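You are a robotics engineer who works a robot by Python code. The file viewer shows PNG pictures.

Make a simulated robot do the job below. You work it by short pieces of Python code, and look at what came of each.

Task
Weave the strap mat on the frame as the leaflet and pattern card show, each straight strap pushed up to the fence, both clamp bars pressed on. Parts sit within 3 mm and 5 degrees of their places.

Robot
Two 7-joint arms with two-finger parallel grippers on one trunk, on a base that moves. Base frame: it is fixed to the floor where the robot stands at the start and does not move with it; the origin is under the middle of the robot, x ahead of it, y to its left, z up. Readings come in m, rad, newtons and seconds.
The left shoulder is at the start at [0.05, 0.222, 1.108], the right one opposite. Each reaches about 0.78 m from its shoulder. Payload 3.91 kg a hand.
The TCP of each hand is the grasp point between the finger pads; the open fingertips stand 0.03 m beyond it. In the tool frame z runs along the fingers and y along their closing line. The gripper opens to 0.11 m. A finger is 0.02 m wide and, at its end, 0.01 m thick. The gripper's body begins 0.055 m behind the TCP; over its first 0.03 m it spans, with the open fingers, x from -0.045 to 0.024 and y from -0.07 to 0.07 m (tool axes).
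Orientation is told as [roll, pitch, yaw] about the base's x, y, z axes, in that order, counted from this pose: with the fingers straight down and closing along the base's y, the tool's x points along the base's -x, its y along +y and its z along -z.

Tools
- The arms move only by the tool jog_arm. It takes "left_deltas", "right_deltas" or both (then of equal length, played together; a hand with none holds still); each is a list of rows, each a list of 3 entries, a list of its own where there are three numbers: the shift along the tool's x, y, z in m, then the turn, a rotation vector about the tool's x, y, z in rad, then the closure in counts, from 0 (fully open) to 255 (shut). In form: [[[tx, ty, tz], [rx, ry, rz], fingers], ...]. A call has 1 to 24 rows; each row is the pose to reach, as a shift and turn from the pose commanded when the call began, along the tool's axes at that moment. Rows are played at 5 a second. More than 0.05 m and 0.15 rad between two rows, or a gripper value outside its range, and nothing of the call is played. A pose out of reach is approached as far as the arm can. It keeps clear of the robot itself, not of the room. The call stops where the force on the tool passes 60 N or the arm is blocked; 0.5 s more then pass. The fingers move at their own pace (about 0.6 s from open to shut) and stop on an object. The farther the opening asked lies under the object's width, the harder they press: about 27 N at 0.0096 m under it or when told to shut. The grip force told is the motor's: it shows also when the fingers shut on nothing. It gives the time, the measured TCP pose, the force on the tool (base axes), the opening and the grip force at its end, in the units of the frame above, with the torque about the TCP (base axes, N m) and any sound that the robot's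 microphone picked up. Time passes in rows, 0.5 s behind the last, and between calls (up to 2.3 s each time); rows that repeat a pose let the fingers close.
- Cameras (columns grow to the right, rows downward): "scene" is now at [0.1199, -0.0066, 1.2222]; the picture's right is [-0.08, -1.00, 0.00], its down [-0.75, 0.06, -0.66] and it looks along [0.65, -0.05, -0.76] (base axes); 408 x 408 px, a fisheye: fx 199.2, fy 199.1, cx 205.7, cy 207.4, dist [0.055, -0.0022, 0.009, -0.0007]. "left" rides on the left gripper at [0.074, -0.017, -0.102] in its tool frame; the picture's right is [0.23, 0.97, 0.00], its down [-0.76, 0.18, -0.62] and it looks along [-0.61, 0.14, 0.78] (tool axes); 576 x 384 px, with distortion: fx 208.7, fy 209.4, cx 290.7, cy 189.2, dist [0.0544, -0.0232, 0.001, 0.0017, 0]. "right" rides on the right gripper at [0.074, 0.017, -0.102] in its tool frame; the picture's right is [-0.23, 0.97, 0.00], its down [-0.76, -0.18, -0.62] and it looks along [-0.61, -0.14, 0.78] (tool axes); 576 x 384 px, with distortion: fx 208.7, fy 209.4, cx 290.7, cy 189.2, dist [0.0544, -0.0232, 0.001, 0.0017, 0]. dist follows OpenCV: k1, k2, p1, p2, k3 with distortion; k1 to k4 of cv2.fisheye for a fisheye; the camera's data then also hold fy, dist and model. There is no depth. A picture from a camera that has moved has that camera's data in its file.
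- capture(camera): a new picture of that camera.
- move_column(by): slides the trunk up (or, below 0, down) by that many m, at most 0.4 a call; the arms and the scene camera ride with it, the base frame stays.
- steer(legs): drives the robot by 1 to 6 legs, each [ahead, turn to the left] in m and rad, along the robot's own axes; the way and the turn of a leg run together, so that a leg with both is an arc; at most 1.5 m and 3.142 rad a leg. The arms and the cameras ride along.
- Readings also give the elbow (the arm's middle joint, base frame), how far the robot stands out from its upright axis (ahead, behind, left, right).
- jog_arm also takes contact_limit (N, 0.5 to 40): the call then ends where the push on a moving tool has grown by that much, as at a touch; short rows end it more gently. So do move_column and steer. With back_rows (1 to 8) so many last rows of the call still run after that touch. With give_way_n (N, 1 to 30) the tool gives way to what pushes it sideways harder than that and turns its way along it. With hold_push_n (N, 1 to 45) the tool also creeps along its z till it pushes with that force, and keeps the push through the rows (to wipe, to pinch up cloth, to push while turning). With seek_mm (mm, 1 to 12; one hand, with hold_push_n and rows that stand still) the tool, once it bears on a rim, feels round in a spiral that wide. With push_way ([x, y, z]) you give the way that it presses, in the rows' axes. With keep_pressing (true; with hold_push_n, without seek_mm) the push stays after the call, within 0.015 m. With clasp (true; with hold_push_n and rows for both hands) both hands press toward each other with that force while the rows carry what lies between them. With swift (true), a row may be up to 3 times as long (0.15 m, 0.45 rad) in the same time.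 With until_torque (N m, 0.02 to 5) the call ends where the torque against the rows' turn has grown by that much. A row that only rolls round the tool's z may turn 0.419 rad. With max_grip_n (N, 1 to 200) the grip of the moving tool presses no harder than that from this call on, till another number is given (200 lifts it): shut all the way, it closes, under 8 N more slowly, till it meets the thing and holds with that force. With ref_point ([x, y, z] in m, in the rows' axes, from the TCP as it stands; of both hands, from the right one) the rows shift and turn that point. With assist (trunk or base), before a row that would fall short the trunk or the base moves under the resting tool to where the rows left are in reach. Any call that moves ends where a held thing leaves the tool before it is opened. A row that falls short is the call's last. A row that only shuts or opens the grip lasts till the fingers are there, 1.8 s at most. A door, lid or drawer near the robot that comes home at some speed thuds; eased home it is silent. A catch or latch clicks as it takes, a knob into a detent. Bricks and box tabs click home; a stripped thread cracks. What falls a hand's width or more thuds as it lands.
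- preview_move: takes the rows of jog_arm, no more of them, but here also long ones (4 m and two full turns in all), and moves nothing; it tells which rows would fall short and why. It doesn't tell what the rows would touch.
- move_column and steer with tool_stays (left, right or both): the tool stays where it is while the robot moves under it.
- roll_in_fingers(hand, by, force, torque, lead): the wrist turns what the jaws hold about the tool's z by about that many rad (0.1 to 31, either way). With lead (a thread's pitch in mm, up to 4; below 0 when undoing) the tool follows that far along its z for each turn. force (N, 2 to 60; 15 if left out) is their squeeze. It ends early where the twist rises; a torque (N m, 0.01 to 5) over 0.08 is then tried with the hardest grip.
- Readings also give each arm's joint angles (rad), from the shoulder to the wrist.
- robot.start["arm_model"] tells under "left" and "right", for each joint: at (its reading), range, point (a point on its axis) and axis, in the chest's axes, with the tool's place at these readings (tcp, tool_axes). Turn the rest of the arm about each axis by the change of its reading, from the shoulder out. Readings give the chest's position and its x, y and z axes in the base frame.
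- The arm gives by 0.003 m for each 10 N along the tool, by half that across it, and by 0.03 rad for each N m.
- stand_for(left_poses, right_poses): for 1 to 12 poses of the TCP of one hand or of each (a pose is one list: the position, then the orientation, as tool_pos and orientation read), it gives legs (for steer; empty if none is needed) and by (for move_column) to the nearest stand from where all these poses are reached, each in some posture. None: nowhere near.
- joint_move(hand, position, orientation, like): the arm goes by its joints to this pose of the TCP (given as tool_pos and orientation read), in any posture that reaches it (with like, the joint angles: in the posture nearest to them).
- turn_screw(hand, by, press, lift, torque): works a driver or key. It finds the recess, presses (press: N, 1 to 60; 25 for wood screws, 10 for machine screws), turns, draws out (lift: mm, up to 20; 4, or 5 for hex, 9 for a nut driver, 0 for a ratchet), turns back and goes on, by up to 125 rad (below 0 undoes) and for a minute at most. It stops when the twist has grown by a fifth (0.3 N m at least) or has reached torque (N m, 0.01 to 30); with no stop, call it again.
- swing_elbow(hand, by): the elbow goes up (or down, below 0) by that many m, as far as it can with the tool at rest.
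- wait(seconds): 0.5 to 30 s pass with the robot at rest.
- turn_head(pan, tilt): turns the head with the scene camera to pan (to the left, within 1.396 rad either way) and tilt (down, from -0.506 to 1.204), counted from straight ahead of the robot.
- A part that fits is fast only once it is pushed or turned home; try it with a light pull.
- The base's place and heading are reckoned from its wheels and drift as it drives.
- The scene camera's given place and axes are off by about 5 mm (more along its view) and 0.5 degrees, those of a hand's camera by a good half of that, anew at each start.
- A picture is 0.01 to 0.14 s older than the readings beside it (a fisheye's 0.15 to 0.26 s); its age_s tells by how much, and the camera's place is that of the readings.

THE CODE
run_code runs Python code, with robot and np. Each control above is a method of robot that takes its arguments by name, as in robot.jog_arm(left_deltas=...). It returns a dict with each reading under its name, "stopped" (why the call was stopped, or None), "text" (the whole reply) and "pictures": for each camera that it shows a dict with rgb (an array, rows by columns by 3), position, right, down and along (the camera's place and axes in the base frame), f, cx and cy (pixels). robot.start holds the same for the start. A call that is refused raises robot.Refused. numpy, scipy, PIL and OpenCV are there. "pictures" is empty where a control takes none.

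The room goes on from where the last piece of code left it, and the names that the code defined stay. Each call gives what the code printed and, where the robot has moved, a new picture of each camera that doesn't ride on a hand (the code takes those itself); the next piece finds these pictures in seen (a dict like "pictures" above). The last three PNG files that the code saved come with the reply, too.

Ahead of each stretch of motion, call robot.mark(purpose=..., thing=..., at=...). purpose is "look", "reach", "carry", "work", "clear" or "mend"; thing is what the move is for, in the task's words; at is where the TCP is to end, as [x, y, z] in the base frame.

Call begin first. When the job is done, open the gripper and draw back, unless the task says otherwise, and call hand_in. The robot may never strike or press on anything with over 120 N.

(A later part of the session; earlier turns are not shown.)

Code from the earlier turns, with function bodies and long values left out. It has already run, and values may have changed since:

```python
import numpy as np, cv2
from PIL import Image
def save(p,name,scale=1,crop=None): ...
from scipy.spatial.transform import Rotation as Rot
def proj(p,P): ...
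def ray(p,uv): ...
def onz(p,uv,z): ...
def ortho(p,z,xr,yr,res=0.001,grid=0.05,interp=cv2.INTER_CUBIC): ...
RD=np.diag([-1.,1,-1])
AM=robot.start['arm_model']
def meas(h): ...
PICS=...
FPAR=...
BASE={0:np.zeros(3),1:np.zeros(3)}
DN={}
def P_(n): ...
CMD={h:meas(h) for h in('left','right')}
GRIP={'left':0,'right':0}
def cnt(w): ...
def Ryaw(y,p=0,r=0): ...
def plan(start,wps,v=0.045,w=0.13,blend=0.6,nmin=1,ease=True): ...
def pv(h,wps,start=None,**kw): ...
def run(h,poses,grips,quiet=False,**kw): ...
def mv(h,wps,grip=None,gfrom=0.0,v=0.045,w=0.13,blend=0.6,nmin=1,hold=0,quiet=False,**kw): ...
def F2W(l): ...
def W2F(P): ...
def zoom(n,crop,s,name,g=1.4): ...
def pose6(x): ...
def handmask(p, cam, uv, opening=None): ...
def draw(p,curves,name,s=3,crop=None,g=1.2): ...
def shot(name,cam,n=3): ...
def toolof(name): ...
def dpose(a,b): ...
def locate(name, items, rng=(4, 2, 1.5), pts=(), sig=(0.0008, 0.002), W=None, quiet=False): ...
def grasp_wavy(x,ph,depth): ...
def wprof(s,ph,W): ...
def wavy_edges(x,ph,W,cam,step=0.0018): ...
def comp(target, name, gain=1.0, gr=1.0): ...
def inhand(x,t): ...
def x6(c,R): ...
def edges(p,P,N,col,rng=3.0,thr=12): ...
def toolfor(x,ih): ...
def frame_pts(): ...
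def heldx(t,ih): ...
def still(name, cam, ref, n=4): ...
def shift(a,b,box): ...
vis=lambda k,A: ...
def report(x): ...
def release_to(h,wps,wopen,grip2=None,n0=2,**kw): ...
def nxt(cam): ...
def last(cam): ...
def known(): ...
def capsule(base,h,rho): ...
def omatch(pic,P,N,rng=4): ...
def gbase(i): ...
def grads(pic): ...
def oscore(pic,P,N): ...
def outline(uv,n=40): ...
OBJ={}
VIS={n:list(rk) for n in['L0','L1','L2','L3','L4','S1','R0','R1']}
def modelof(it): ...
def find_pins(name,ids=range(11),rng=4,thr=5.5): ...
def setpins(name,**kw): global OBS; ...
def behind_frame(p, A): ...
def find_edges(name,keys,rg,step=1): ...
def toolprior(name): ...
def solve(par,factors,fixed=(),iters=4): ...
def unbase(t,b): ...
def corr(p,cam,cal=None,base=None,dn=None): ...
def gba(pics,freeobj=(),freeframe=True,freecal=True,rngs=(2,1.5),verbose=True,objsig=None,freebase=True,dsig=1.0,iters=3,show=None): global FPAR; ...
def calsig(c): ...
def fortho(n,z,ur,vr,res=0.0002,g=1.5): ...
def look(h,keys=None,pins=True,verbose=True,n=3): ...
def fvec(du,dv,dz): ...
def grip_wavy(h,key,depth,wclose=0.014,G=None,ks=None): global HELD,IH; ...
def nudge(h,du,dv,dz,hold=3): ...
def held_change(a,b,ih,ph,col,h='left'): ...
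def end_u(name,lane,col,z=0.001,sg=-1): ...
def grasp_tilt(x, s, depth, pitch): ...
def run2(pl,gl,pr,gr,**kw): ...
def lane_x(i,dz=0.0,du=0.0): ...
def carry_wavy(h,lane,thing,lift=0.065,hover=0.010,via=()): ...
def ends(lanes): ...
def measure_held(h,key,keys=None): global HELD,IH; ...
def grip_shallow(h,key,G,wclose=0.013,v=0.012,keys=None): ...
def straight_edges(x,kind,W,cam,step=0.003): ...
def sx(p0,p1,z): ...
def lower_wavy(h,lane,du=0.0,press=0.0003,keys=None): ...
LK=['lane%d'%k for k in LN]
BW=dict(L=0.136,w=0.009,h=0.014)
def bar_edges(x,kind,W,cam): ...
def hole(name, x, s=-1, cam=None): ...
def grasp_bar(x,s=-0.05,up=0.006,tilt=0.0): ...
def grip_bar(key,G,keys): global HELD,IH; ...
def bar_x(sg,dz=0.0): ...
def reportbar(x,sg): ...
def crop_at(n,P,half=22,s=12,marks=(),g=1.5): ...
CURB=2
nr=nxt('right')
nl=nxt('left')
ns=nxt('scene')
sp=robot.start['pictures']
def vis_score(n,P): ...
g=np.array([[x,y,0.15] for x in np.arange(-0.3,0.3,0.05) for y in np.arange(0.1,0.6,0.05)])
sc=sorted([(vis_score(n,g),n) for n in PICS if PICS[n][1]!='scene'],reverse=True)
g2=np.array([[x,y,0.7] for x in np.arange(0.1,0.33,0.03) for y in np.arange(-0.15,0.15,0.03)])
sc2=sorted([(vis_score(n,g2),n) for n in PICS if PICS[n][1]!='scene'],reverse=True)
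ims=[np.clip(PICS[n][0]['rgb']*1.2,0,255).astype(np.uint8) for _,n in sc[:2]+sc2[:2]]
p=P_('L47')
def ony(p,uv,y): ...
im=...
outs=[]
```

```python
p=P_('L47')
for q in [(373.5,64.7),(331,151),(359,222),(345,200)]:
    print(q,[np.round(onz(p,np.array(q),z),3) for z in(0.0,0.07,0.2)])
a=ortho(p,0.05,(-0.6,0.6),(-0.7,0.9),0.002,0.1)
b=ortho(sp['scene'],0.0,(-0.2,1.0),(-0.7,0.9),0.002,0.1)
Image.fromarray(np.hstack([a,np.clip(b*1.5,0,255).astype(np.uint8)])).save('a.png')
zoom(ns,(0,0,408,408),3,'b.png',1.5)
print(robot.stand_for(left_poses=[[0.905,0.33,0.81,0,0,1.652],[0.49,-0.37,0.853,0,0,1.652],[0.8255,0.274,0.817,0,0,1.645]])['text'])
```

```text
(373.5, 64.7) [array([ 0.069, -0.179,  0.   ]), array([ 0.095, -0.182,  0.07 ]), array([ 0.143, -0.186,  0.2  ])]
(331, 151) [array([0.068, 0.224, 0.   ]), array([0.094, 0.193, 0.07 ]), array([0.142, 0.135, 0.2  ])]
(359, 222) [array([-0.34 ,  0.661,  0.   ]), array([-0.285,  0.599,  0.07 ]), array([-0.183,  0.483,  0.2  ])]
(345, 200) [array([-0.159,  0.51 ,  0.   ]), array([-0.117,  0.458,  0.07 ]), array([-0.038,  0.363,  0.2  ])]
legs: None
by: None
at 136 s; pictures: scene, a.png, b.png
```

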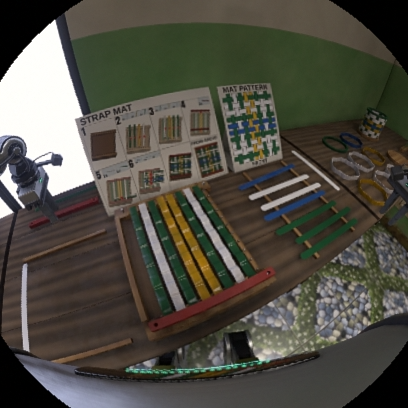

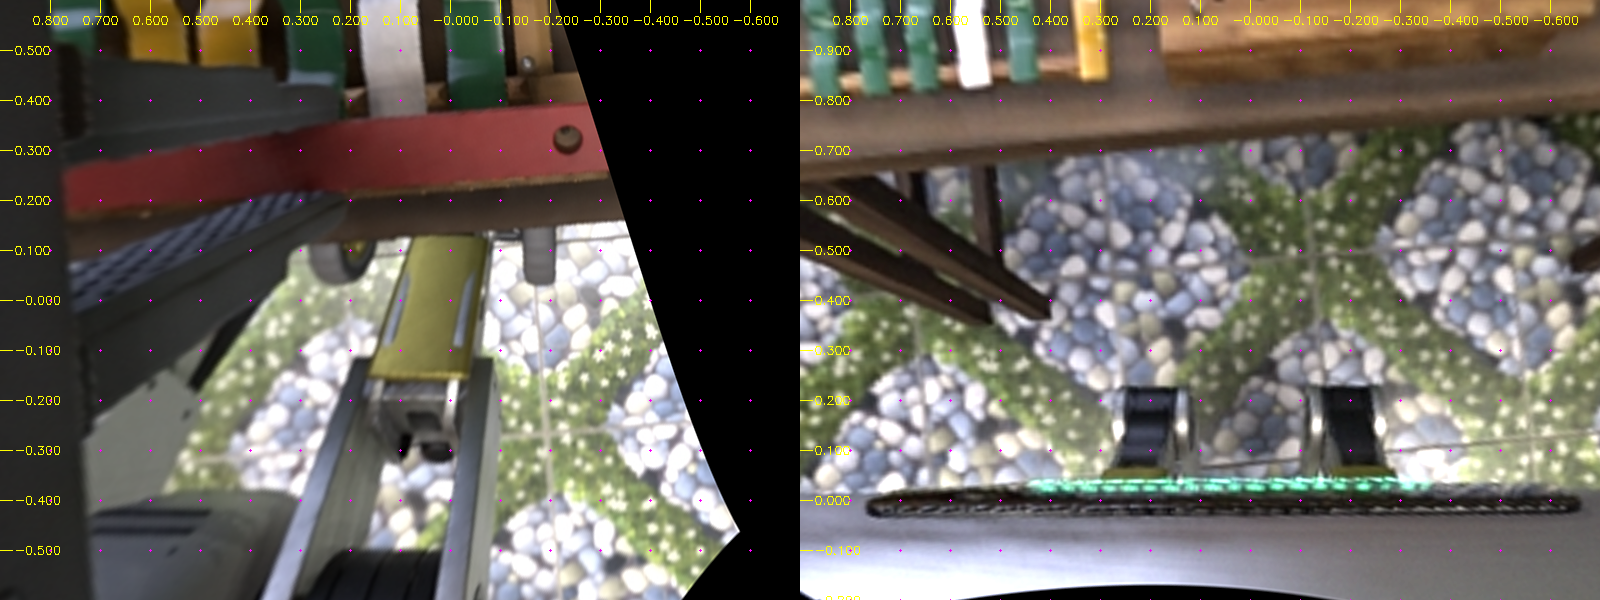

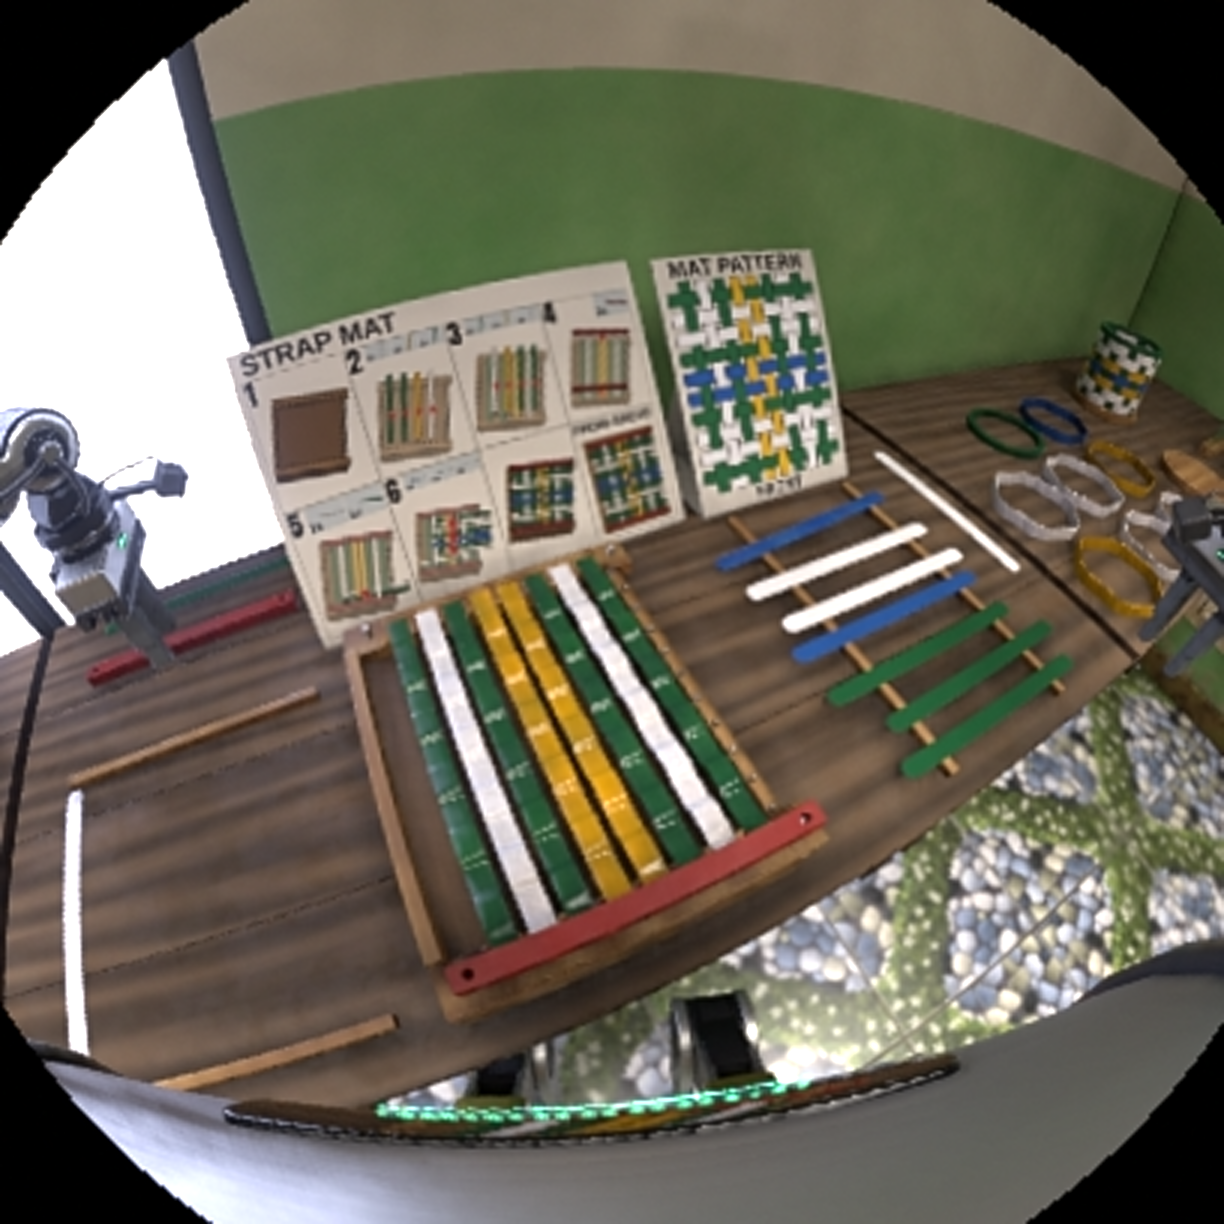

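```python
OBJ['fbar'][0]=bar_x(-1,0.0)
RKS=['sg1','sg2','sg3','sb1','sw1','sw2','sb2','sw3']
VIS[ns]=LK+['fbar','bar2','sw4']+RKS; VIS[nl]=['bar2','sg4']; VIS[nr]=['sg1','sg2','sg3','sb1','sw1','sw3']
for k in(nl,nr):
    tp=toolprior(k); DN[k]=tp/2
DN[ns]=np.zeros(6)
sd=gba([ns,nl,nr],freeframe=False,freecal=False,freebase=True,rngs=(5,3,2,1.5)); print(BASE[2]*1000,sd['B2']*1000)
def outl(keys,n):
    out=[]
    for k in keys:
        it=OBJ[k]; mod,WW=modelof(it); out.append(mod(it[0],it[1],WW,P_(n)['position'])[0][::3])
    return out
draw(P_(ns),outl(VIS[ns],ns),'a.png',4,(10,140,380,360),1.5)
```

```text
S23 D [-1.   0.4 -0.7 -0.4 -1.   0.5] lane1:355/0.04 lane3:352/0.07 lane5:371/0.10 lane7:372/0.13 lane8:356/0.21 lane6:356/0.23 lane4:372/0.16 lane2:372/0.10 fbar:222/0.23 bar2:197/0.14 sw4:213/0.13 sg1:234/0.22 sg2:234/0.16 sg3:234/0.03 sb1:234/0.03 sw1:234/0.06 sw2:234/0.08 sb2:234/0.04 sw3:234/0.05
L55 D [ 0.6 -0.1  0.4  0.8  0.   1. ] bar2:119/0.11 sg4:139/0.33
     true-read [ 0.2  0.2 -0.3  0.8  0.2 -2.7] true-cmd [ 0.2  0.2 -0.3  0.8  0.2 -2.7] sd [0.4 0.6 0.3 1.2 1.1 1. ]
R16 D [ 0.8  0.3 -1.  -1.2  0.5  0.2] sg1:94/0.20 sg2:89/0.23 sg3:43/0.30 sb1:20/0.13 sw1:19/0.37 sw3:74/0.10
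     true-read [-0.5 -0.7 -0.9  0.5  2.3  1. ] true-cmd [-0.5 -0.7 -0.9  0.5  2.3  1. ] sd [0.5 0.5 0.3 1.  1.  0.9]
[-0.6261 -0.8761 -1.9716] [0.3985 0.5243 0.7729]
at 136 s; pictures: a.png
```

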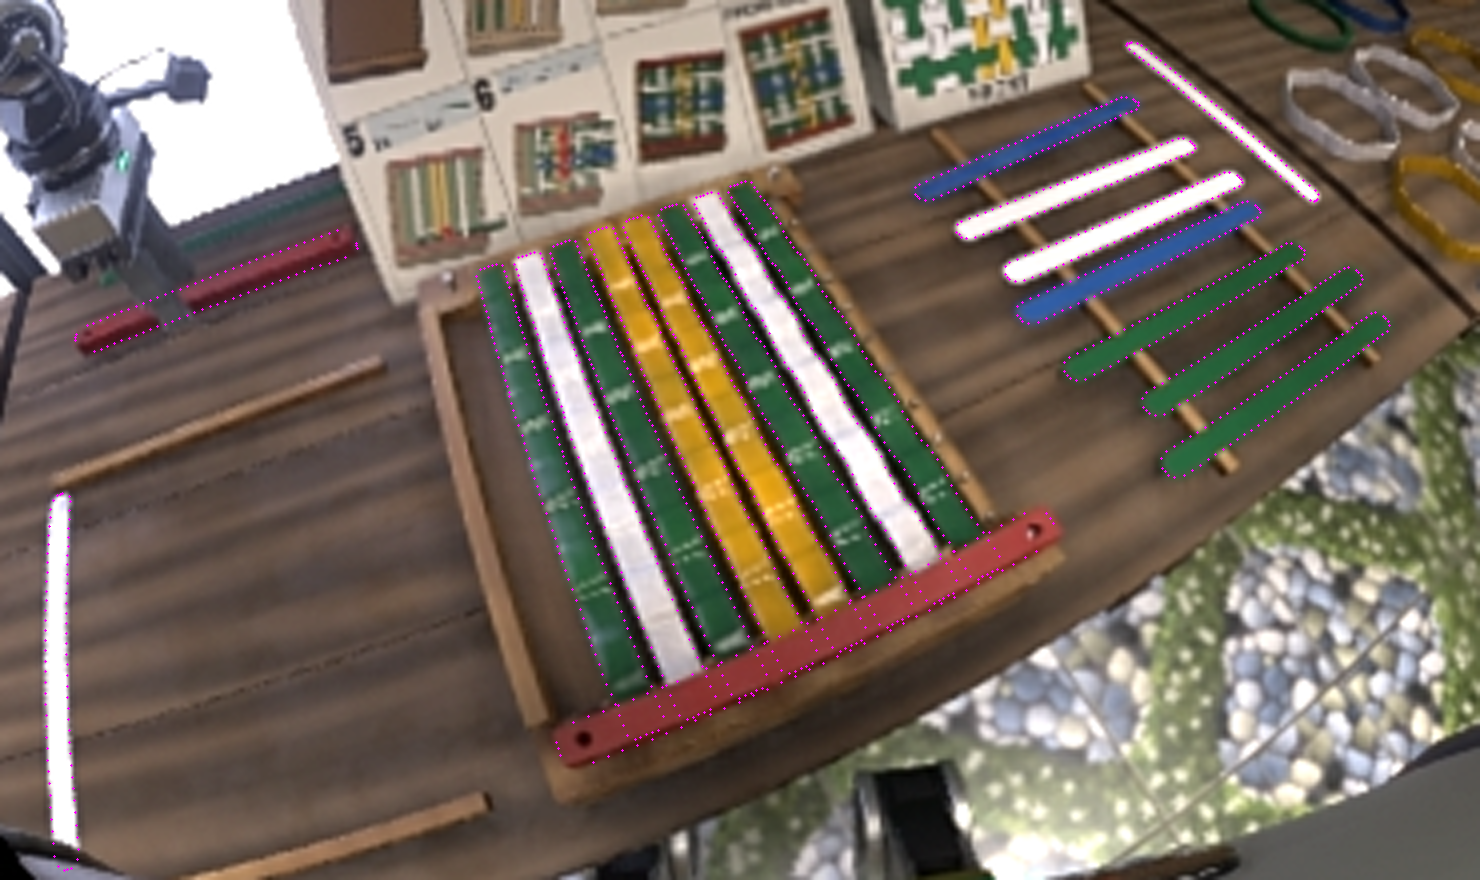

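```python
def UB(t): return unbase(t,CURB)
def comp(target,name,gain=1.0,gr=1.0):
    cam=PICS[name][1]; t=unbase(toolof(name),PICS[name][2]); c=PICS[name][0]['cmd'][cam]; target=UB(target)
    e=t[0]-c[0]; er=Rot.from_matrix(t[1]@c[1].T).as_rotvec()
    return target[0]-gain*e, Rot.from_rotvec(-gr*er).as_matrix()@target[1]
G=grasp_bar(OBJ['bar2'][0],s=-0.005,up=0.0062); g=UB(G); print(g[0])
wps=[(g[0]+[-0.01,-0.003,0.042],g[1]),(g[0]+[0,0,0.019],g[1],0.02)]
pv('left',[(w[0],w[1]) for w in wps]+[g])
robot.mark(purpose='reach',thing='back clamp bar',at=list(map(float,g[0])))
r=mv('left',wps,hold=1)
n=look('left',['bar2','sg4'],pins=False); print(dpose(toolof(n),G))
draw(P_(n),outl(['bar2','sg4'],n),'a.png',2,None,1.3)
```

```text
[0.8255 0.276  0.8166]
every row is in reach
t 137.3 stopped: None base [0.2069, -0.0008, -0.274] chest [0.2057, 0.0003, 1.1083]
  left [0.8254, 0.2758, 0.8344] [0.001, -0.001, 1.644] F [0.2, -0.9, 0.1] T [-0.02, 0.01, -0.02] open 0.0341 grip 0.0 
    q [1.34, 0.949, -1.471, 1.087, -1.649, 1.429, -1.086] elbow [0.5563, 0.3741, 1.0667]
  >> left joints allow a turn about the tool's z of: [1.92, -4.014]
  >> stops so far: 1
   rows 6 err mm [-0.1 -0.2 -1.2] mrad [ 0.9  1.1 -3. ]
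L56 D [ 1.5 -0.3 -0.8  0.9 -1.1 -1.9] bar2:119/0.40 sg4:104/0.30
     true-read [ 0.5  0.4  1.   0.1 -2.  -1.9] true-cmd [ 0.4  0.2 -0.2  1.1 -0.9 -4.9] sd [0.2 0.6 0.1 1.2 1.3 0.6]
[ 0.4  0.2 18.8  1.1 -0.9 -4.9]
at 137 s; pictures: scene, a.png
```

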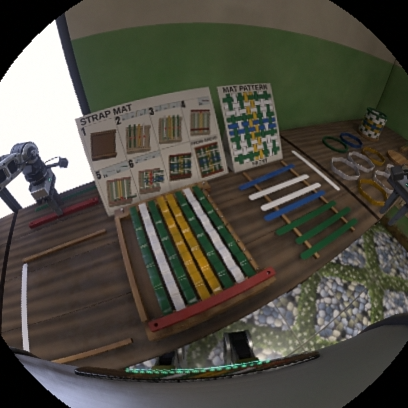

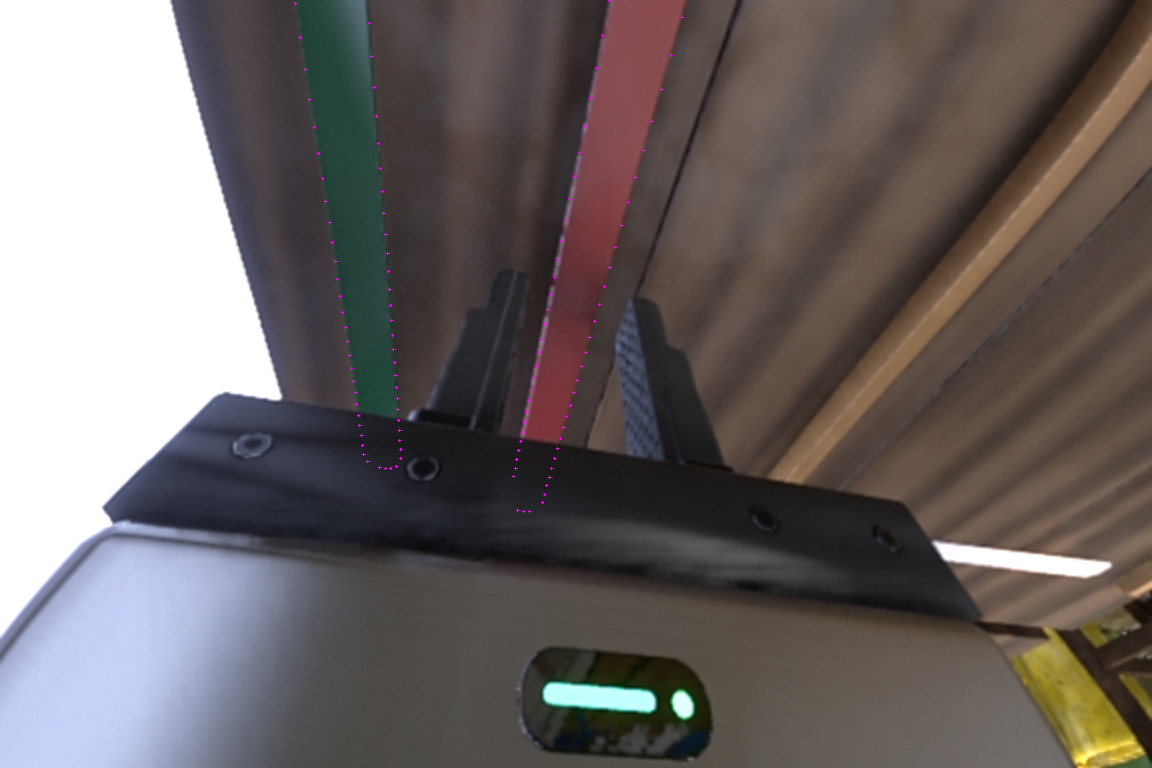

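```python
print([n for n in PICS if 'bar2' in VIS.get(n,[])])
x_old=OBJ['bar2'][0].copy()
gba([n for n in PICS if 'bar2' in VIS.get(n,[]) and PICS[n][1]=='scene']+['L54','L55','L56'],['bar2','sg4'],freeframe=False,freecal=False,freebase=False,show=[],objsig={'bar2':[.003,.003,.0005,.01,.0002,.0002],'sg4':[.003,.003,.001,.01,.0002,.0002]})
print((OBJ['bar2'][0]-x_old)*1000)
G=grasp_bar(OBJ['bar2'][0],s=-0.005,up=0.0062)
C=comp(G,last('left'),1,0.7); poses=plan(CMD['left'],[C],v=0.012,blend=0.4)
r=run('left',poses+[C]*3,[GRIP['left']]*(len(poses)+1)+[cnt(0.004)]*2)
HELD=OBJ['bar2']; OBJ['held']=[HELD[0].copy(),HELD[1],HELD[2]]
n=look('left',['sg4'],pins=False,verbose=False); VIS[n]=VIS[n]+['held']
gba([n],['held'],freeframe=False,freecal=False,freebase=False,objsig={'held':[0.002,0.0001,0.0001,0.02,0.0002,0.0002]},rngs=(4,2,1.5)); VIS[n].remove('held')
t=toolof(n); x=OBJ['held'][0].copy(); print('moved',np.round((x-HELD[0])*1000,1))
IH=inhand(x,t); print('in hand',IH[0],Rot.from_matrix(RD.T@IH[1]).as_rotvec(),'aim',dpose(t,G))
```

```text
['L0', 'S1', 'L1', 'L2', 'S4', 'L39', 'L44', 'S17', 'L45', 'L46', 'L54', 'L55', 'S23', 'L56']
bar2 [ 0.8253  0.2797  0.795   1.6462 -0.      0.    ] frame [287.2 337.5 -28.5] [1566.3   -0.     0. ] sd [0.3 0.5 0.3 0.9 0.2 0.2]
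sg4 [0.9096 0.2847 0.7781 1.6543 0.     0.    ] frame [371.6 335.8 -45.4] [1574.4    0.     0. ] sd [0.3 0.9 0.3 1.  0.2 0.2]
[ 0.1761  0.7704 -0.1657  1.2368  0.0011  0.0336]
t 138.9 stopped: None base [0.2069, -0.0008, -0.274] chest [0.2057, 0.0003, 1.1083]
  left [0.8253, 0.277, 0.8159] [-0.001, -0.001, 1.65] F [0.3, -0.1, 0.2] T [-0.03, 0.02, 0.03] open 0.0171 grip 26.8 
    q [1.302, 0.932, -1.475, 1.061, -1.653, 1.389, -1.087] elbow [0.5557, 0.3707, 1.0591]
  >> left joints allow a turn about the tool's z of: [1.92, -4.014]
  >> stops so far: 1
   rows 6 err mm [0.4 0.5 0.2] mrad [ 1.6 -1.6 -0.7]
L57 D [ 1.8  0.6  1.4  0.3 -0.7  1.4] sg4:97/0.24 held:60/0.74
     true-read [ 0.4 -0.6  0.4 -1.3 -0.3 -0.6] true-cmd [ 0.7 -0.1  0.5  0.3 -1.9 -1.2] sd [0.2 0.6 0.3 1.3 1.3 0.9]
held [ 0.8248  0.2797  0.7949  1.645  -0.      0.    ] frame [286.7 337.5 -28.6] [1565.   -0.    0.] sd [0.2 0.1 0.1 1.8 0.2 0.2]
moved [-0.5 -0.  -0.1 -1.2 -0.   0. ]
in hand [-0.0054  0.0004  0.0214] [ 0.0012 -0.0004 -0.0025] aim [-0.1 -0.4 -0.2 -0.3 -1.2  1.2]
at 139 s; pictures: scene
```

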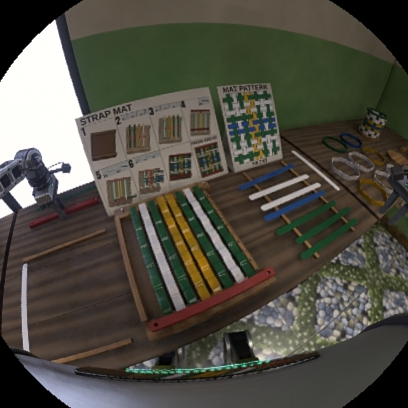

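```python
IH=(IH[0]*[1,0,1],RD@Rot.from_rotvec([0,0.002,0]).as_matrix())
T=toolfor(bar_x(1),IH); tt=UB(T); c0=CMD['left']; print(tt[0])
wps=[(c0[0]+[-0.002,0.003,0.03],c0[1],0.025),(np.array([0.74,0.285,0.895]),tt[1]),(np.array([0.708,0.17,0.898]),tt[1]),(tt[0]+[-0.003,0.03,0.033],tt[1]),(tt[0]+[0,0,0.018],tt[1],0.02)]
pv('left',[(w[0],w[1]) for w in wps]+[tt])
robot.mark(purpose='carry',thing='back clamp bar',at=list(map(float,tt[0])))
r=mv('left',wps,hold=2)
n=look('left',LK); hx=heldx(toolof(n),IH); reportbar(hx,1)
ns=nxt('scene'); still(ns,'scene','S23',6)
draw(P_(ns),[bar_edges(hx,'bar',BW,P_(ns)['position'])[0][::3]],'a.png',8,(100,160,230,240),1.6)
zoom(n,(0,0,576,384),2,'b.png',1.3)
```

```text
[ 0.7233 -0.0707  0.8614]
every row is in reach
t 142.3 stopped: None base [0.2069, -0.0008, -0.274] chest [0.2069, 0.0002, 1.1073]
  left [0.7202, -0.0691, 0.8796] [-0.001, 0.0, 1.65] F [0.5, 1.2, -1.1] T [0.0, 0.01, -0.03] open 0.0171 grip 27.0 
    q [1.429, 0.328, -1.48, 1.307, -1.71, 1.58, -0.243] elbow [0.6103, 0.1955, 1.0709]
  >> left joints allow a turn about the tool's z of: [2.618, -3.491]
  >> stops so far: 1
   rows 16 err mm [-3.1  1.6  0.2] mrad [-1.9 -1.2 -2.7]
L58 D [ 0.8 -1.4 -1.8  1.4 -0.1 -2.2] pts:2/1.40 lane1:50/0.45 lane3:239/0.48 lane5:274/0.13 lane7:220/0.21 lane8:131/0.43 lane6:237/0.32 lane4:273/0.19 lane2:157/0.88
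     true-read [ 1.2 -0.4 -0.5  0.7  0.7 -0.3] true-cmd [-1.9  1.2 -0.3 -1.2 -0.4 -3. ] sd [0.1 0.1 0.1 0.7 0.6 0.2]
  holes vs pins mm: right [-2.1  1.4 19.7] left [-1.4  1.2 19.4]
at 142 s; pictures: scene, a.png, b.png
```

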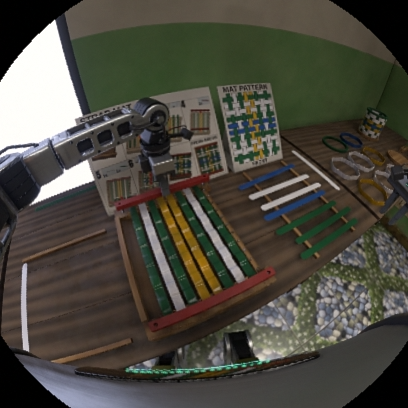

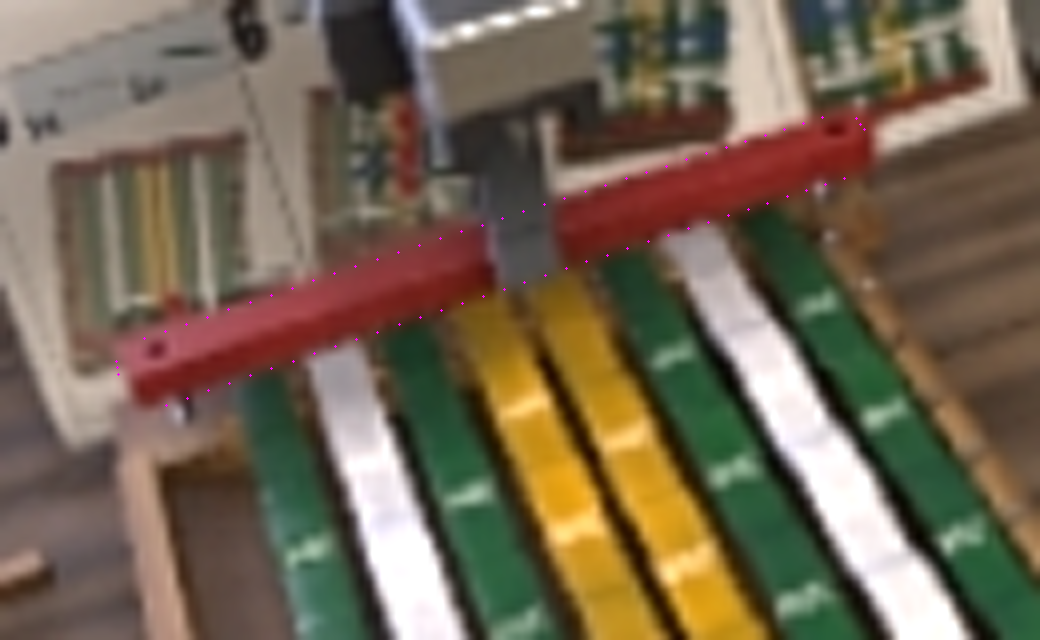

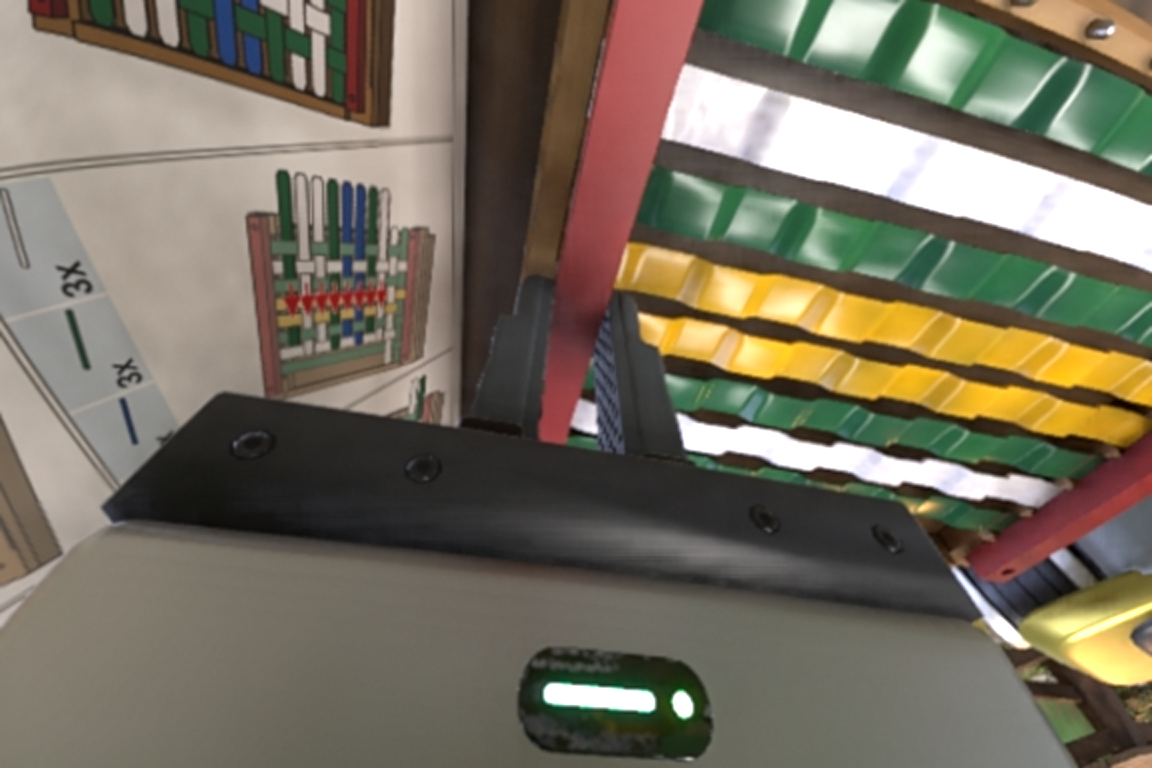

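```python
VIS[ns]=['fbar']+RKS+LK
gba([ns],freeframe=False,freecal=False,freebase=False,rngs=(2,1.5))
c,R=pose6(hx); p=P_(ns)
def blob(n,q0,dark=True,rad=3):
    a=PICS[n][0]['rgbf'].sum(2); x0,y0=int(round(q0[0])),int(round(q0[1]))
    w=a[y0-rad:y0+rad+1,x0-rad:x0+rad+1]; W=cv2.resize(w,None,fx=10,fy=10,interpolation=cv2.INTER_CUBIC)
    W=cv2.GaussianBlur(W,(0,0),4); W=W if not dark else -W
    m=np.zeros_like(W); cv2.circle(m,(W.shape[1]//2,W.shape[0]//2),15,1,-1); W=np.where(m>0,W,-1e9)
    i,j=np.unravel_index(W.argmax(),W.shape); return np.array([x0-rad+(j+0.5)/10-0.5,y0-rad+(i+0.5)/10-0.5])
for s in(-1,1):
    H=c+R@[s*0.1224,0,0]; q=proj(p,[H])[0]; b=blob(ns,q); print('hole',q,b,np.round(W2F(onz(p,b,H[2]))-W2F(H),4))
    Pn=F2W([FPAR['cu'],s*FPAR['cv'],0.0115]); q=proj(p,[Pn])[0]; b=blob(ns,q,False); print('pin',q,b)
    Hf=F2W([-FPAR['cu'],s*FPAR['cv'],0.0166]); q=proj(p,[Hf])[0]; b=blob(ns,q); print('front hole',q,b,np.round(W2F(onz(p,b,Hf[2]))-W2F(Hf),4))
```

```text
S24 D [-1.1  0.2 -1.4  0.2 -1.1  0.6] fbar:222/0.22 sg1:234/0.21 sg2:234/0.06 sg3:234/0.03 sb1:234/0.02 sw1:234/0.06 sw2:234/0.09 sb2:234/0.04 sw3:234/0.05 lane1:355/0.05 lane3:352/0.07 lane5:364/0.10 lane7:372/0.13 lane8:355/0.21 lane6:352/0.20 lane4:372/0.12 lane2:372/0.10
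hole [203.1637 176.0302] [203.85 175.75] [ 0.0003 -0.0023  0.    ]
pin [203.3904 181.4753] [202.35 182.35]
front hole [267.5639 271.4892] [268.75 271.35] [-0.001  -0.0024  0.    ]
hole [118.4981 203.8279] [119.05 203.25] [ 0.0014 -0.0018  0.    ]
pin [121.4774 208.9481] [121.05 210.55]
front hole [155.1733 324.276 ] [154.85 323.55] [0.0015 0.0001 0.    ]
at 142 s; pictures: none, as the robot has not moved
```

```python
T=toolfor(bar_x(1,0.001),IH); C=comp((T[0]+fvec(0,0.0006,0),T[1]),n,0.85,0.8); c0=CMD['left']; print(dpose(C,c0))
p1=np.array([C[0][0],C[0][1],c0[0][2]-0.005]); p2=C[0]+[0,0,0.002]; p3=C[0]-[0,0,0.0015]
r=mv('left',[(p1,C[1],0.004),(p2,C[1],0.004),(p3,C[1],0.0015)],hold=2,contact_limit=10)
n=look('left',LK,pins=False); reportbar(heldx(toolof(n),IH),1)
```

```text
[  1.5  -0.4 -16.8   0.9   0.3   2.4]
t 144.5 stopped: None base [0.2069, -0.0008, -0.274] chest [0.2068, 0.0004, 1.1073]
  left [0.7229, -0.0699, 0.8624] [-0.001, -0.001, 1.65] F [0.4, 3.0, 2.9] T [0.02, 0.05, 0.01] open 0.0171 grip 26.8 
    q [1.405, 0.319, -1.494, 1.285, -1.73, 1.552, -0.255] elbow [0.6086, 0.1972, 1.0613]
  >> left joints allow a turn about the tool's z of: [2.618, -3.316]
  >> stops so far: 1
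   rows 10 err mm [-1.9  1.2  1.3] mrad [-1.9 -1.4 -5.1]
L59 D [-0.2  1.9  0.3  0.6 -2.  -0. ] lane1:47/0.52 lane3:229/0.34 lane5:248/0.17 lane7:200/0.47 lane8:108/0.44 lane6:217/0.38 lane4:245/0.20 lane2:103/1.17
     true-read [-0.2  0.3 -0.1  1.2  1.   0.1] true-cmd [-2.1  1.5  1.1 -0.7 -0.4 -5.1] sd [0.1 0.1 0.1 0.7 0.5 0.2]
  holes vs pins mm: right [-0.8  1.2  2.6] left [-0.1  1.   2.7]
at 145 s; pictures: scene
```

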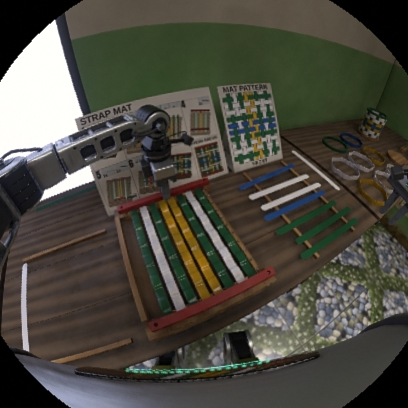

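```python
c0=CMD['left']
robot.mark(purpose='work',thing='back clamp bar',at=list(map(float,meas('left')[0])))
r=mv('left',[(c0[0]+[0,0.0005,-0.008],c0[1])],v=0.003,hold=2)
n=look('left',LK,pins=False); reportbar(heldx(toolof(n),IH),1)
```

```text
t 145.8 stopped: None base [0.2069, -0.0008, -0.274] chest [0.2052, 0.0013, 1.1091]
  left [0.7229, -0.0697, 0.8621] [-0.002, -0.001, 1.65] F [-1.2, 6.2, 15.7] T [0.13, 0.08, -0.03] open 0.0171 grip 26.9 
    q [1.401, 0.319, -1.496, 1.281, -1.731, 1.548, -0.257] elbow [0.607, 0.1952, 1.0586]
  >> left joints allow a turn about the tool's z of: [2.618, -3.316]
  >> heard: snap
  >> stops so far: 1
   rows 6 err mm [-1.9  0.9  9. ] mrad [-1.8 -2.4 -5.1]
L60 D [ 0.7 -0.1 -0.2  0.4 -0.7 -2. ] lane1:49/0.49 lane3:225/0.31 lane5:245/0.17 lane7:197/0.46 lane8:102/0.51 lane6:213/0.38 lane4:240/0.21 lane2:101/1.22
     true-read [-0.3  0.8 -0.9  0.6  0.2  0.4] true-cmd [-2.2  1.7  8.1 -1.2 -2.2 -4.7] sd [0.1 0.1 0.1 0.7 0.5 0.2]
  holes vs pins mm: right [-0.7  1.9  1.7] left [-0.1  1.7  1.6]
at 146 s; pictures: scene
```

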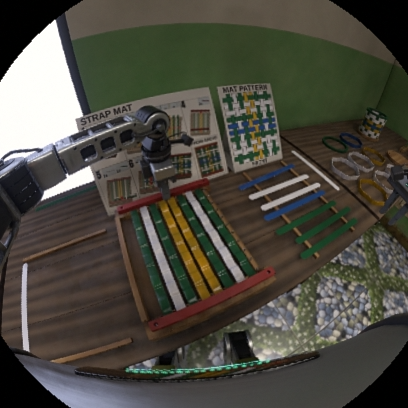

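```python
c0=CMD['left']
r=mv('left',[(c0[0]+[0,0,0.0092],c0[1])],v=0.004,hold=3)
n=look('left',LK,pins=False); reportbar(heldx(toolof(n),IH),1)
```

```text
t 147.3 stopped: None base [0.2069, -0.0008, -0.274] chest [0.2067, 0.001, 1.1072]
  left [0.723, -0.0697, 0.8621] [-0.001, -0.001, 1.65] F [-2.2, 2.7, -1.3] T [-0.03, -0.1, 0.03] open 0.0171 grip 27.2 
    q [1.403, 0.321, -1.496, 1.286, -1.73, 1.55, -0.255] elbow [0.607, 0.1952, 1.0586]
  >> left joints allow a turn about the tool's z of: [2.618, -3.316]
  >> stops so far: 1
   rows 7 err mm [-1.8  0.9 -0.2] mrad [-1.9 -1.4 -5.1]
L61 D [ 0.7 -0.1 -0.1  0.6 -0.7 -2.1] lane1:52/0.47 lane3:229/0.31 lane5:245/0.18 lane7:198/0.49 lane8:102/0.61 lane6:214/0.38 lane4:239/0.21 lane2:102/1.22
     true-read [-0.3  0.8 -0.9  1.2  0.7  0.1] true-cmd [-2.1  1.7 -1.1 -0.6 -0.7 -5. ] sd [0.1 0.1 0.1 0.7 0.5 0.2]
  holes vs pins mm: right [-0.8  1.9  1.6] left [-0.1  1.7  1.7]
at 147 s; pictures: scene
```

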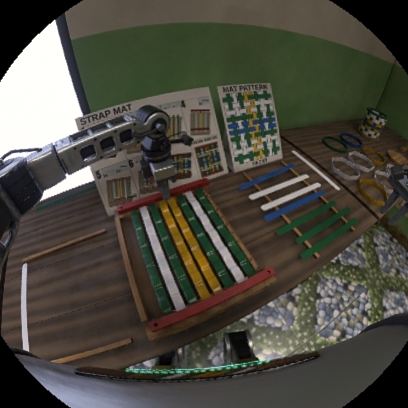

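```python
c0=CMD['left']
r=mv('left',[(c0[0]+[0,0,0.0008],c0[1])],v=0.004,hold=2)
n=look('left',LK,pins=False,verbose=False); reportbar(heldx(toolof(n),IH),1)
for h in('left','right'): print(h,AM[h]['range'])
a=np.mean([PICS[k][0]['rgbf'] for k in('L48','L49')],0)
Image.fromarray(np.clip(cv2.resize(a[150:270,320:440],None,fx=8,fy=8,interpolation=cv2.INTER_CUBIC)*1.3,0,255).astype(np.uint8)).save('a.png')
zoom(n,(456,224,576,384),6,'b.png',1.4)
```

```text
t 148.0 stopped: None base [0.2069, -0.0008, -0.274] chest [0.2068, 0.001, 1.1072]
  left [0.723, -0.0697, 0.8621] [-0.001, -0.003, 1.65] F [-1.9, 4.1, -2.8] T [-0.04, -0.08, 0.04] open 0.0171 grip 27.4 
    q [1.403, 0.321, -1.496, 1.286, -1.73, 1.55, -0.255] elbow [0.607, 0.1952, 1.0586]
  >> left joints allow a turn about the tool's z of: [2.618, -3.316]
  >> stops so far: 1
   rows 3 err mm [-1.8  0.9 -1. ] mrad [ 0.1 -1.3 -5.1]
  holes vs pins mm: right [-0.8  1.9  1.6] left [-0.2  1.7  1.7]
left [[-1.15192, 2.96706], [-0.40143, 2.56563], [-2.56563, 2.56563], [0.03491, 2.51327], [-2.86234, 2.86234], [-2.00713, 2.00713], [-3.00197, 3.00197]]
right [[-1.15192, 2.96706], [-0.40143, 2.56563], [-2.56563, 2.56563], [0.03491, 2.51327], [-2.86234, 2.86234], [-2.00713, 2.00713], [-3.00197, 3.00197]]
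at 148 s; pictures: scene, a.png, b.png
```

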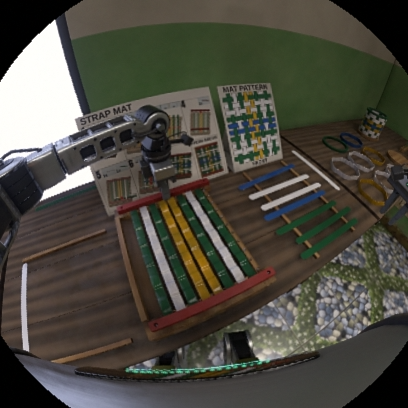

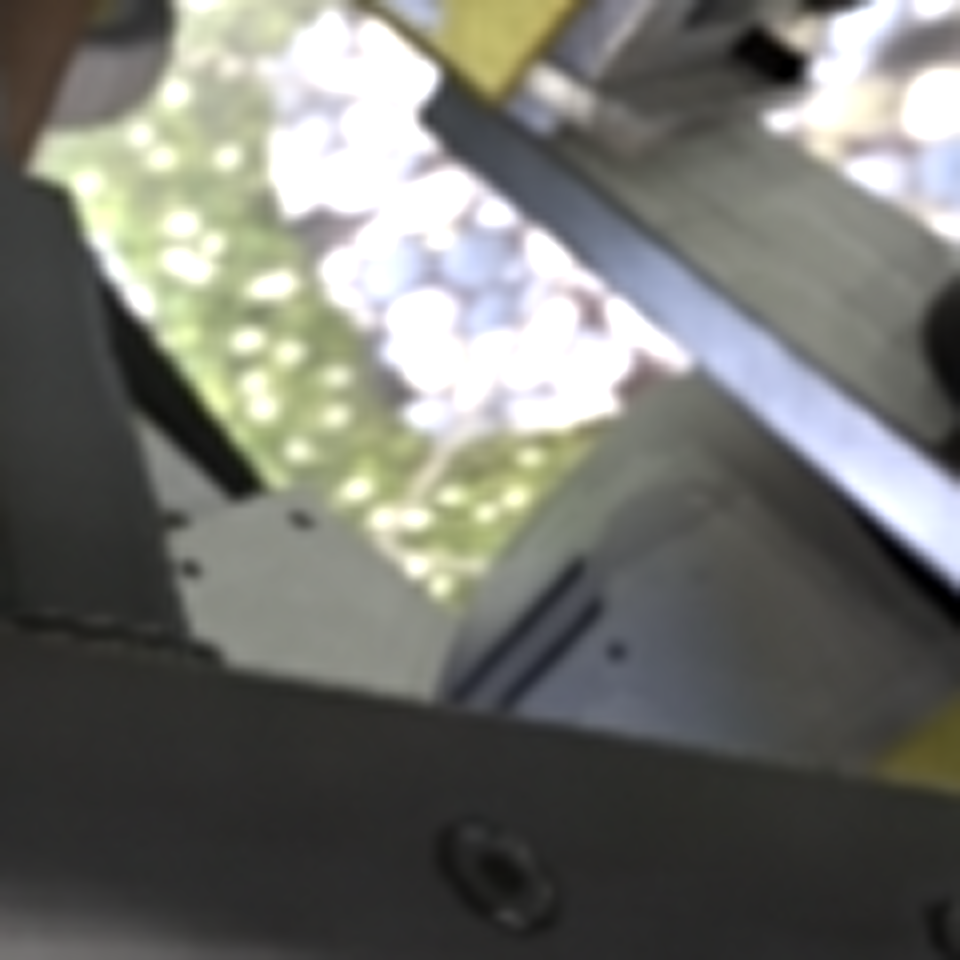

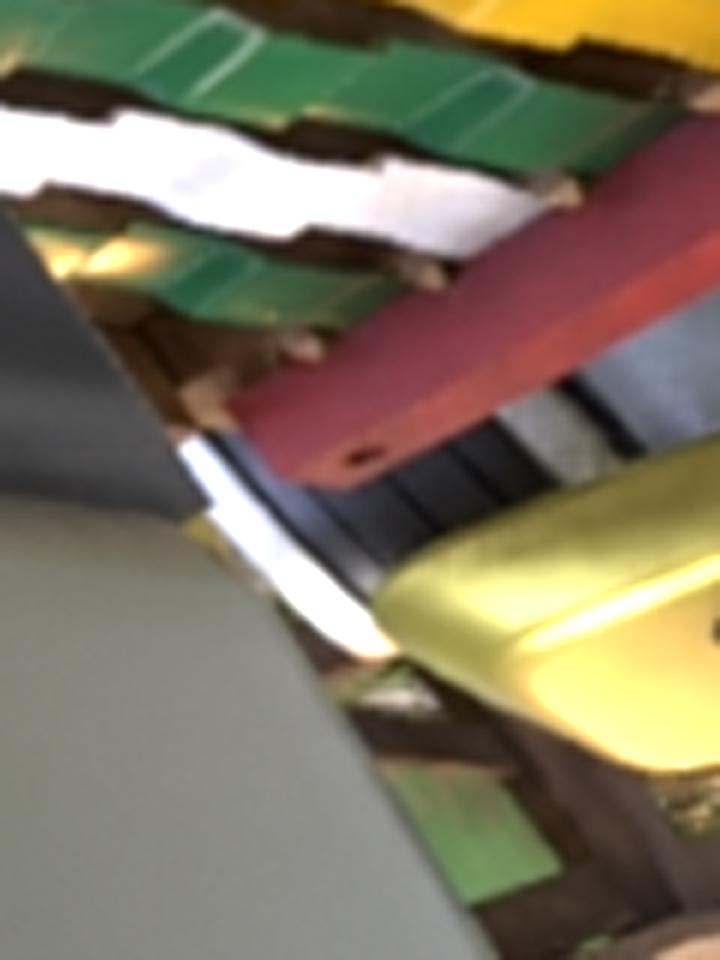

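```python
OBJ['bbar']=[bar_x(1,0.0),'bar',HELD[2]]; OBJ.pop('held',None)
a=ortho(P_('R16'),0.7905,(0.38,0.80),(-0.70,-0.45),0.0005,0.02)
b=ortho(P_('S23'),0.7905,(0.38,0.80),(-0.70,-0.28),0.0005,0.02)
Image.fromarray(np.clip(np.hstack([a,b])*1.3,0,255).astype(np.uint8)).save('a.png')
print([n for n in PICS if PICS[n][1]=='right' and 'sg1' in VIS.get(n,[])])
zoom('R16',(330,20,560,130),6,'b.png',1.3)
```

```text
['R0', 'R1', 'R4', 'R9', 'R15', 'R16']
at 148 s; pictures: a.png, b.png
```

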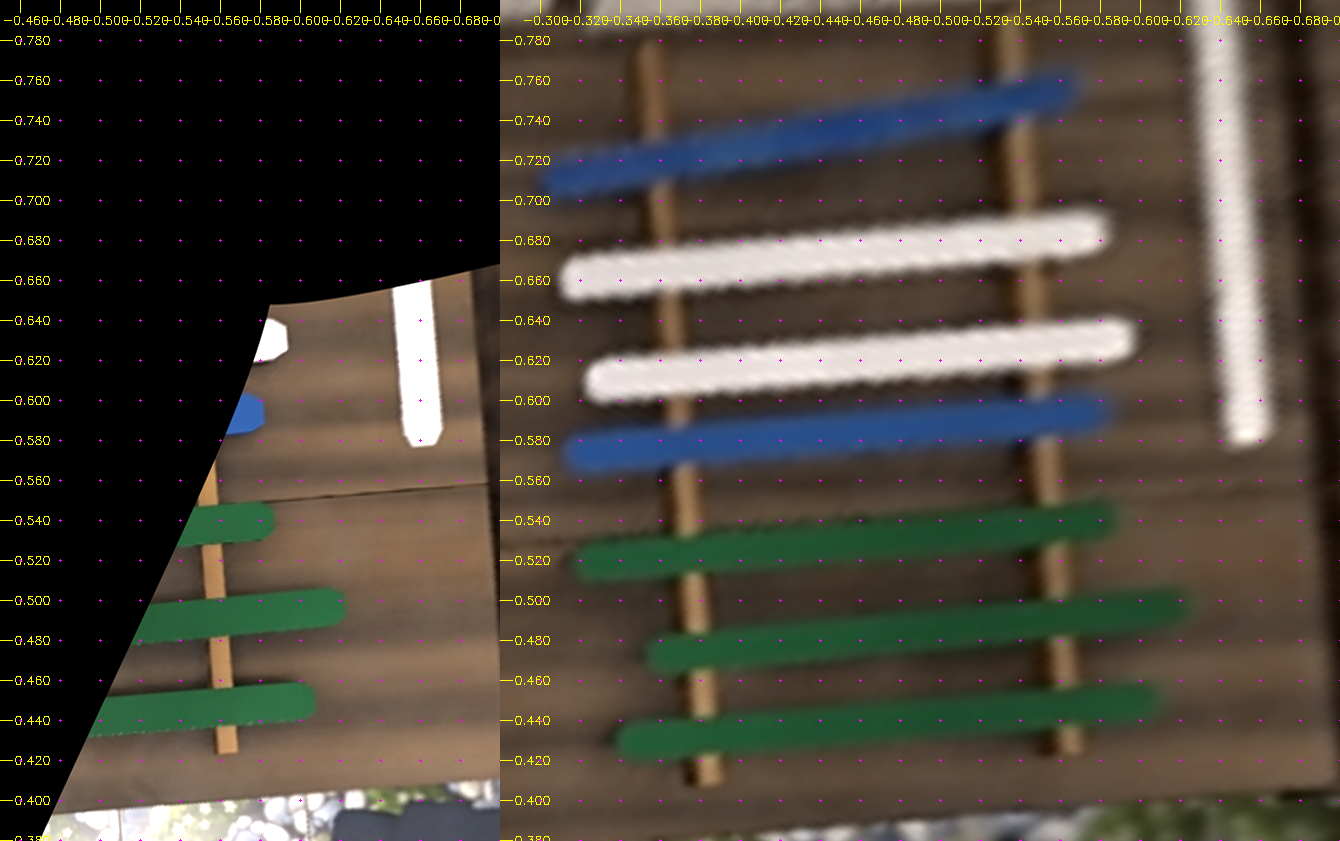

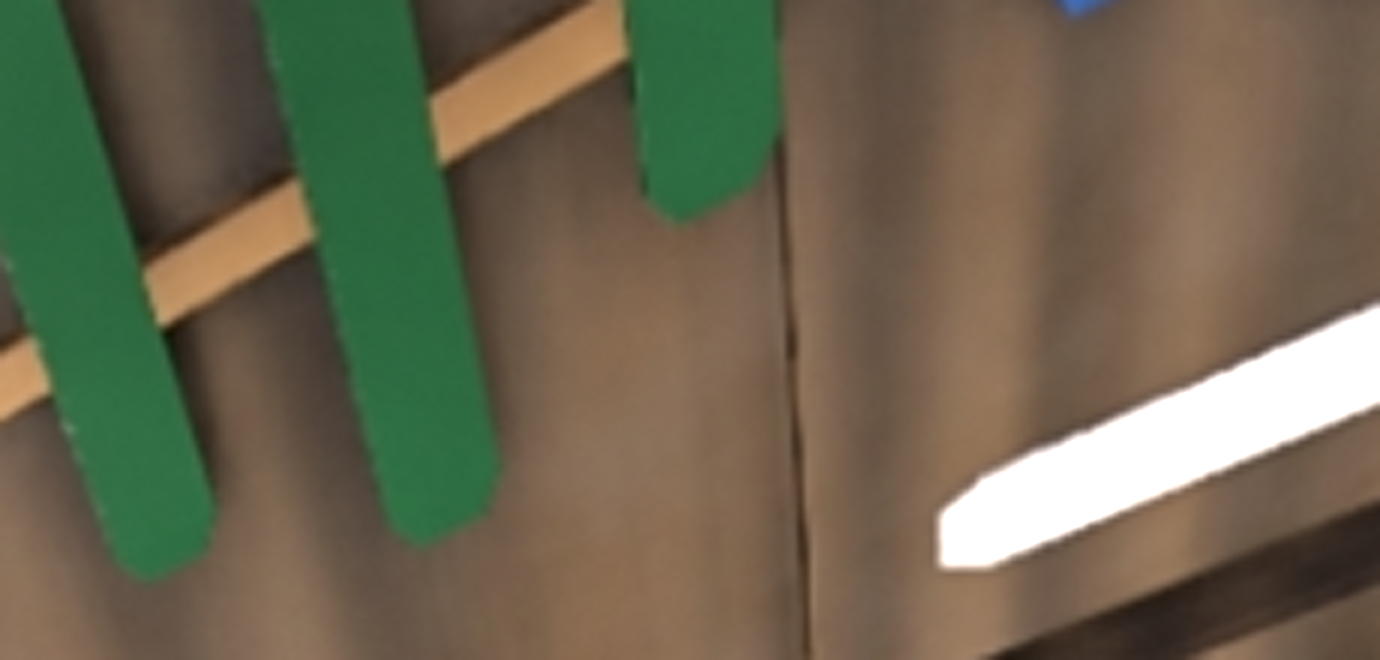

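```python
LS=0.1352
def grasp_weft(key,d,depth=0.004):
    x=OBJ[key][0]; c,R=pose6(x); Rt=Ryaw(x[3]-np.pi)
    return c+R@np.array([-(LS-d),0,-depth])-Rt@np.array([0,0,0.03]),Rt
def rowu(i): return (i-5.5)*0.02705
def weft_x(i,vtip,d,z=0.0007,pitch=0.0):
    R=Rot.from_euler('xyz',[0,pitch,FPAR['yaw']+np.pi/2]).as_matrix()
    return x6(F2W([rowu(i),vtip-(2*LS-d),z])+R@np.array([LS-d,0,0]),R)
def reportweft(x,i,d):
    c,R=pose6(x); o=[]
    for nm,s in(('tip',LS),('grip',-LS+d),('end',-LS)): o.append('%s %s'%(nm,np.round((W2F(c+R@[s,0,0])-[rowu(i),0,0])*1000,1)))
    print('  du,v,z mm:',' '.join(o),'roll %.1f'%(x[5]*1000))
RKS=['sg1','sg2','sg3','sb1','sw1','sw2','sb2','sw3']
c0=CMD['left']
wl=[(c0[0]+[0,0,0.025],c0[1],0.02),(c0[0]+[-0.02,0.025,0.055],Ryaw(1.75)),(np.array([0.58,0.2,0.935]),Ryaw(2.5)),(np.array([0.45,0.41,0.92]),Ryaw(3.247))]
G=grasp_weft('sg1',0.026); g=UB(G)
wr=[(g[0]+[-0.005,0,0.045],g[1]),(g[0]+[0,0,0.016],g[1],0.02)]
pv('left',[(w[0],w[1]) for w in wl]); pv('right',[(w[0],w[1]) for w in wr]+[g]); print(g[0])
```

```text
every row is in reach
every row is in reach
[ 0.45   -0.5796  0.8176]
at 148 s; pictures: scene
```

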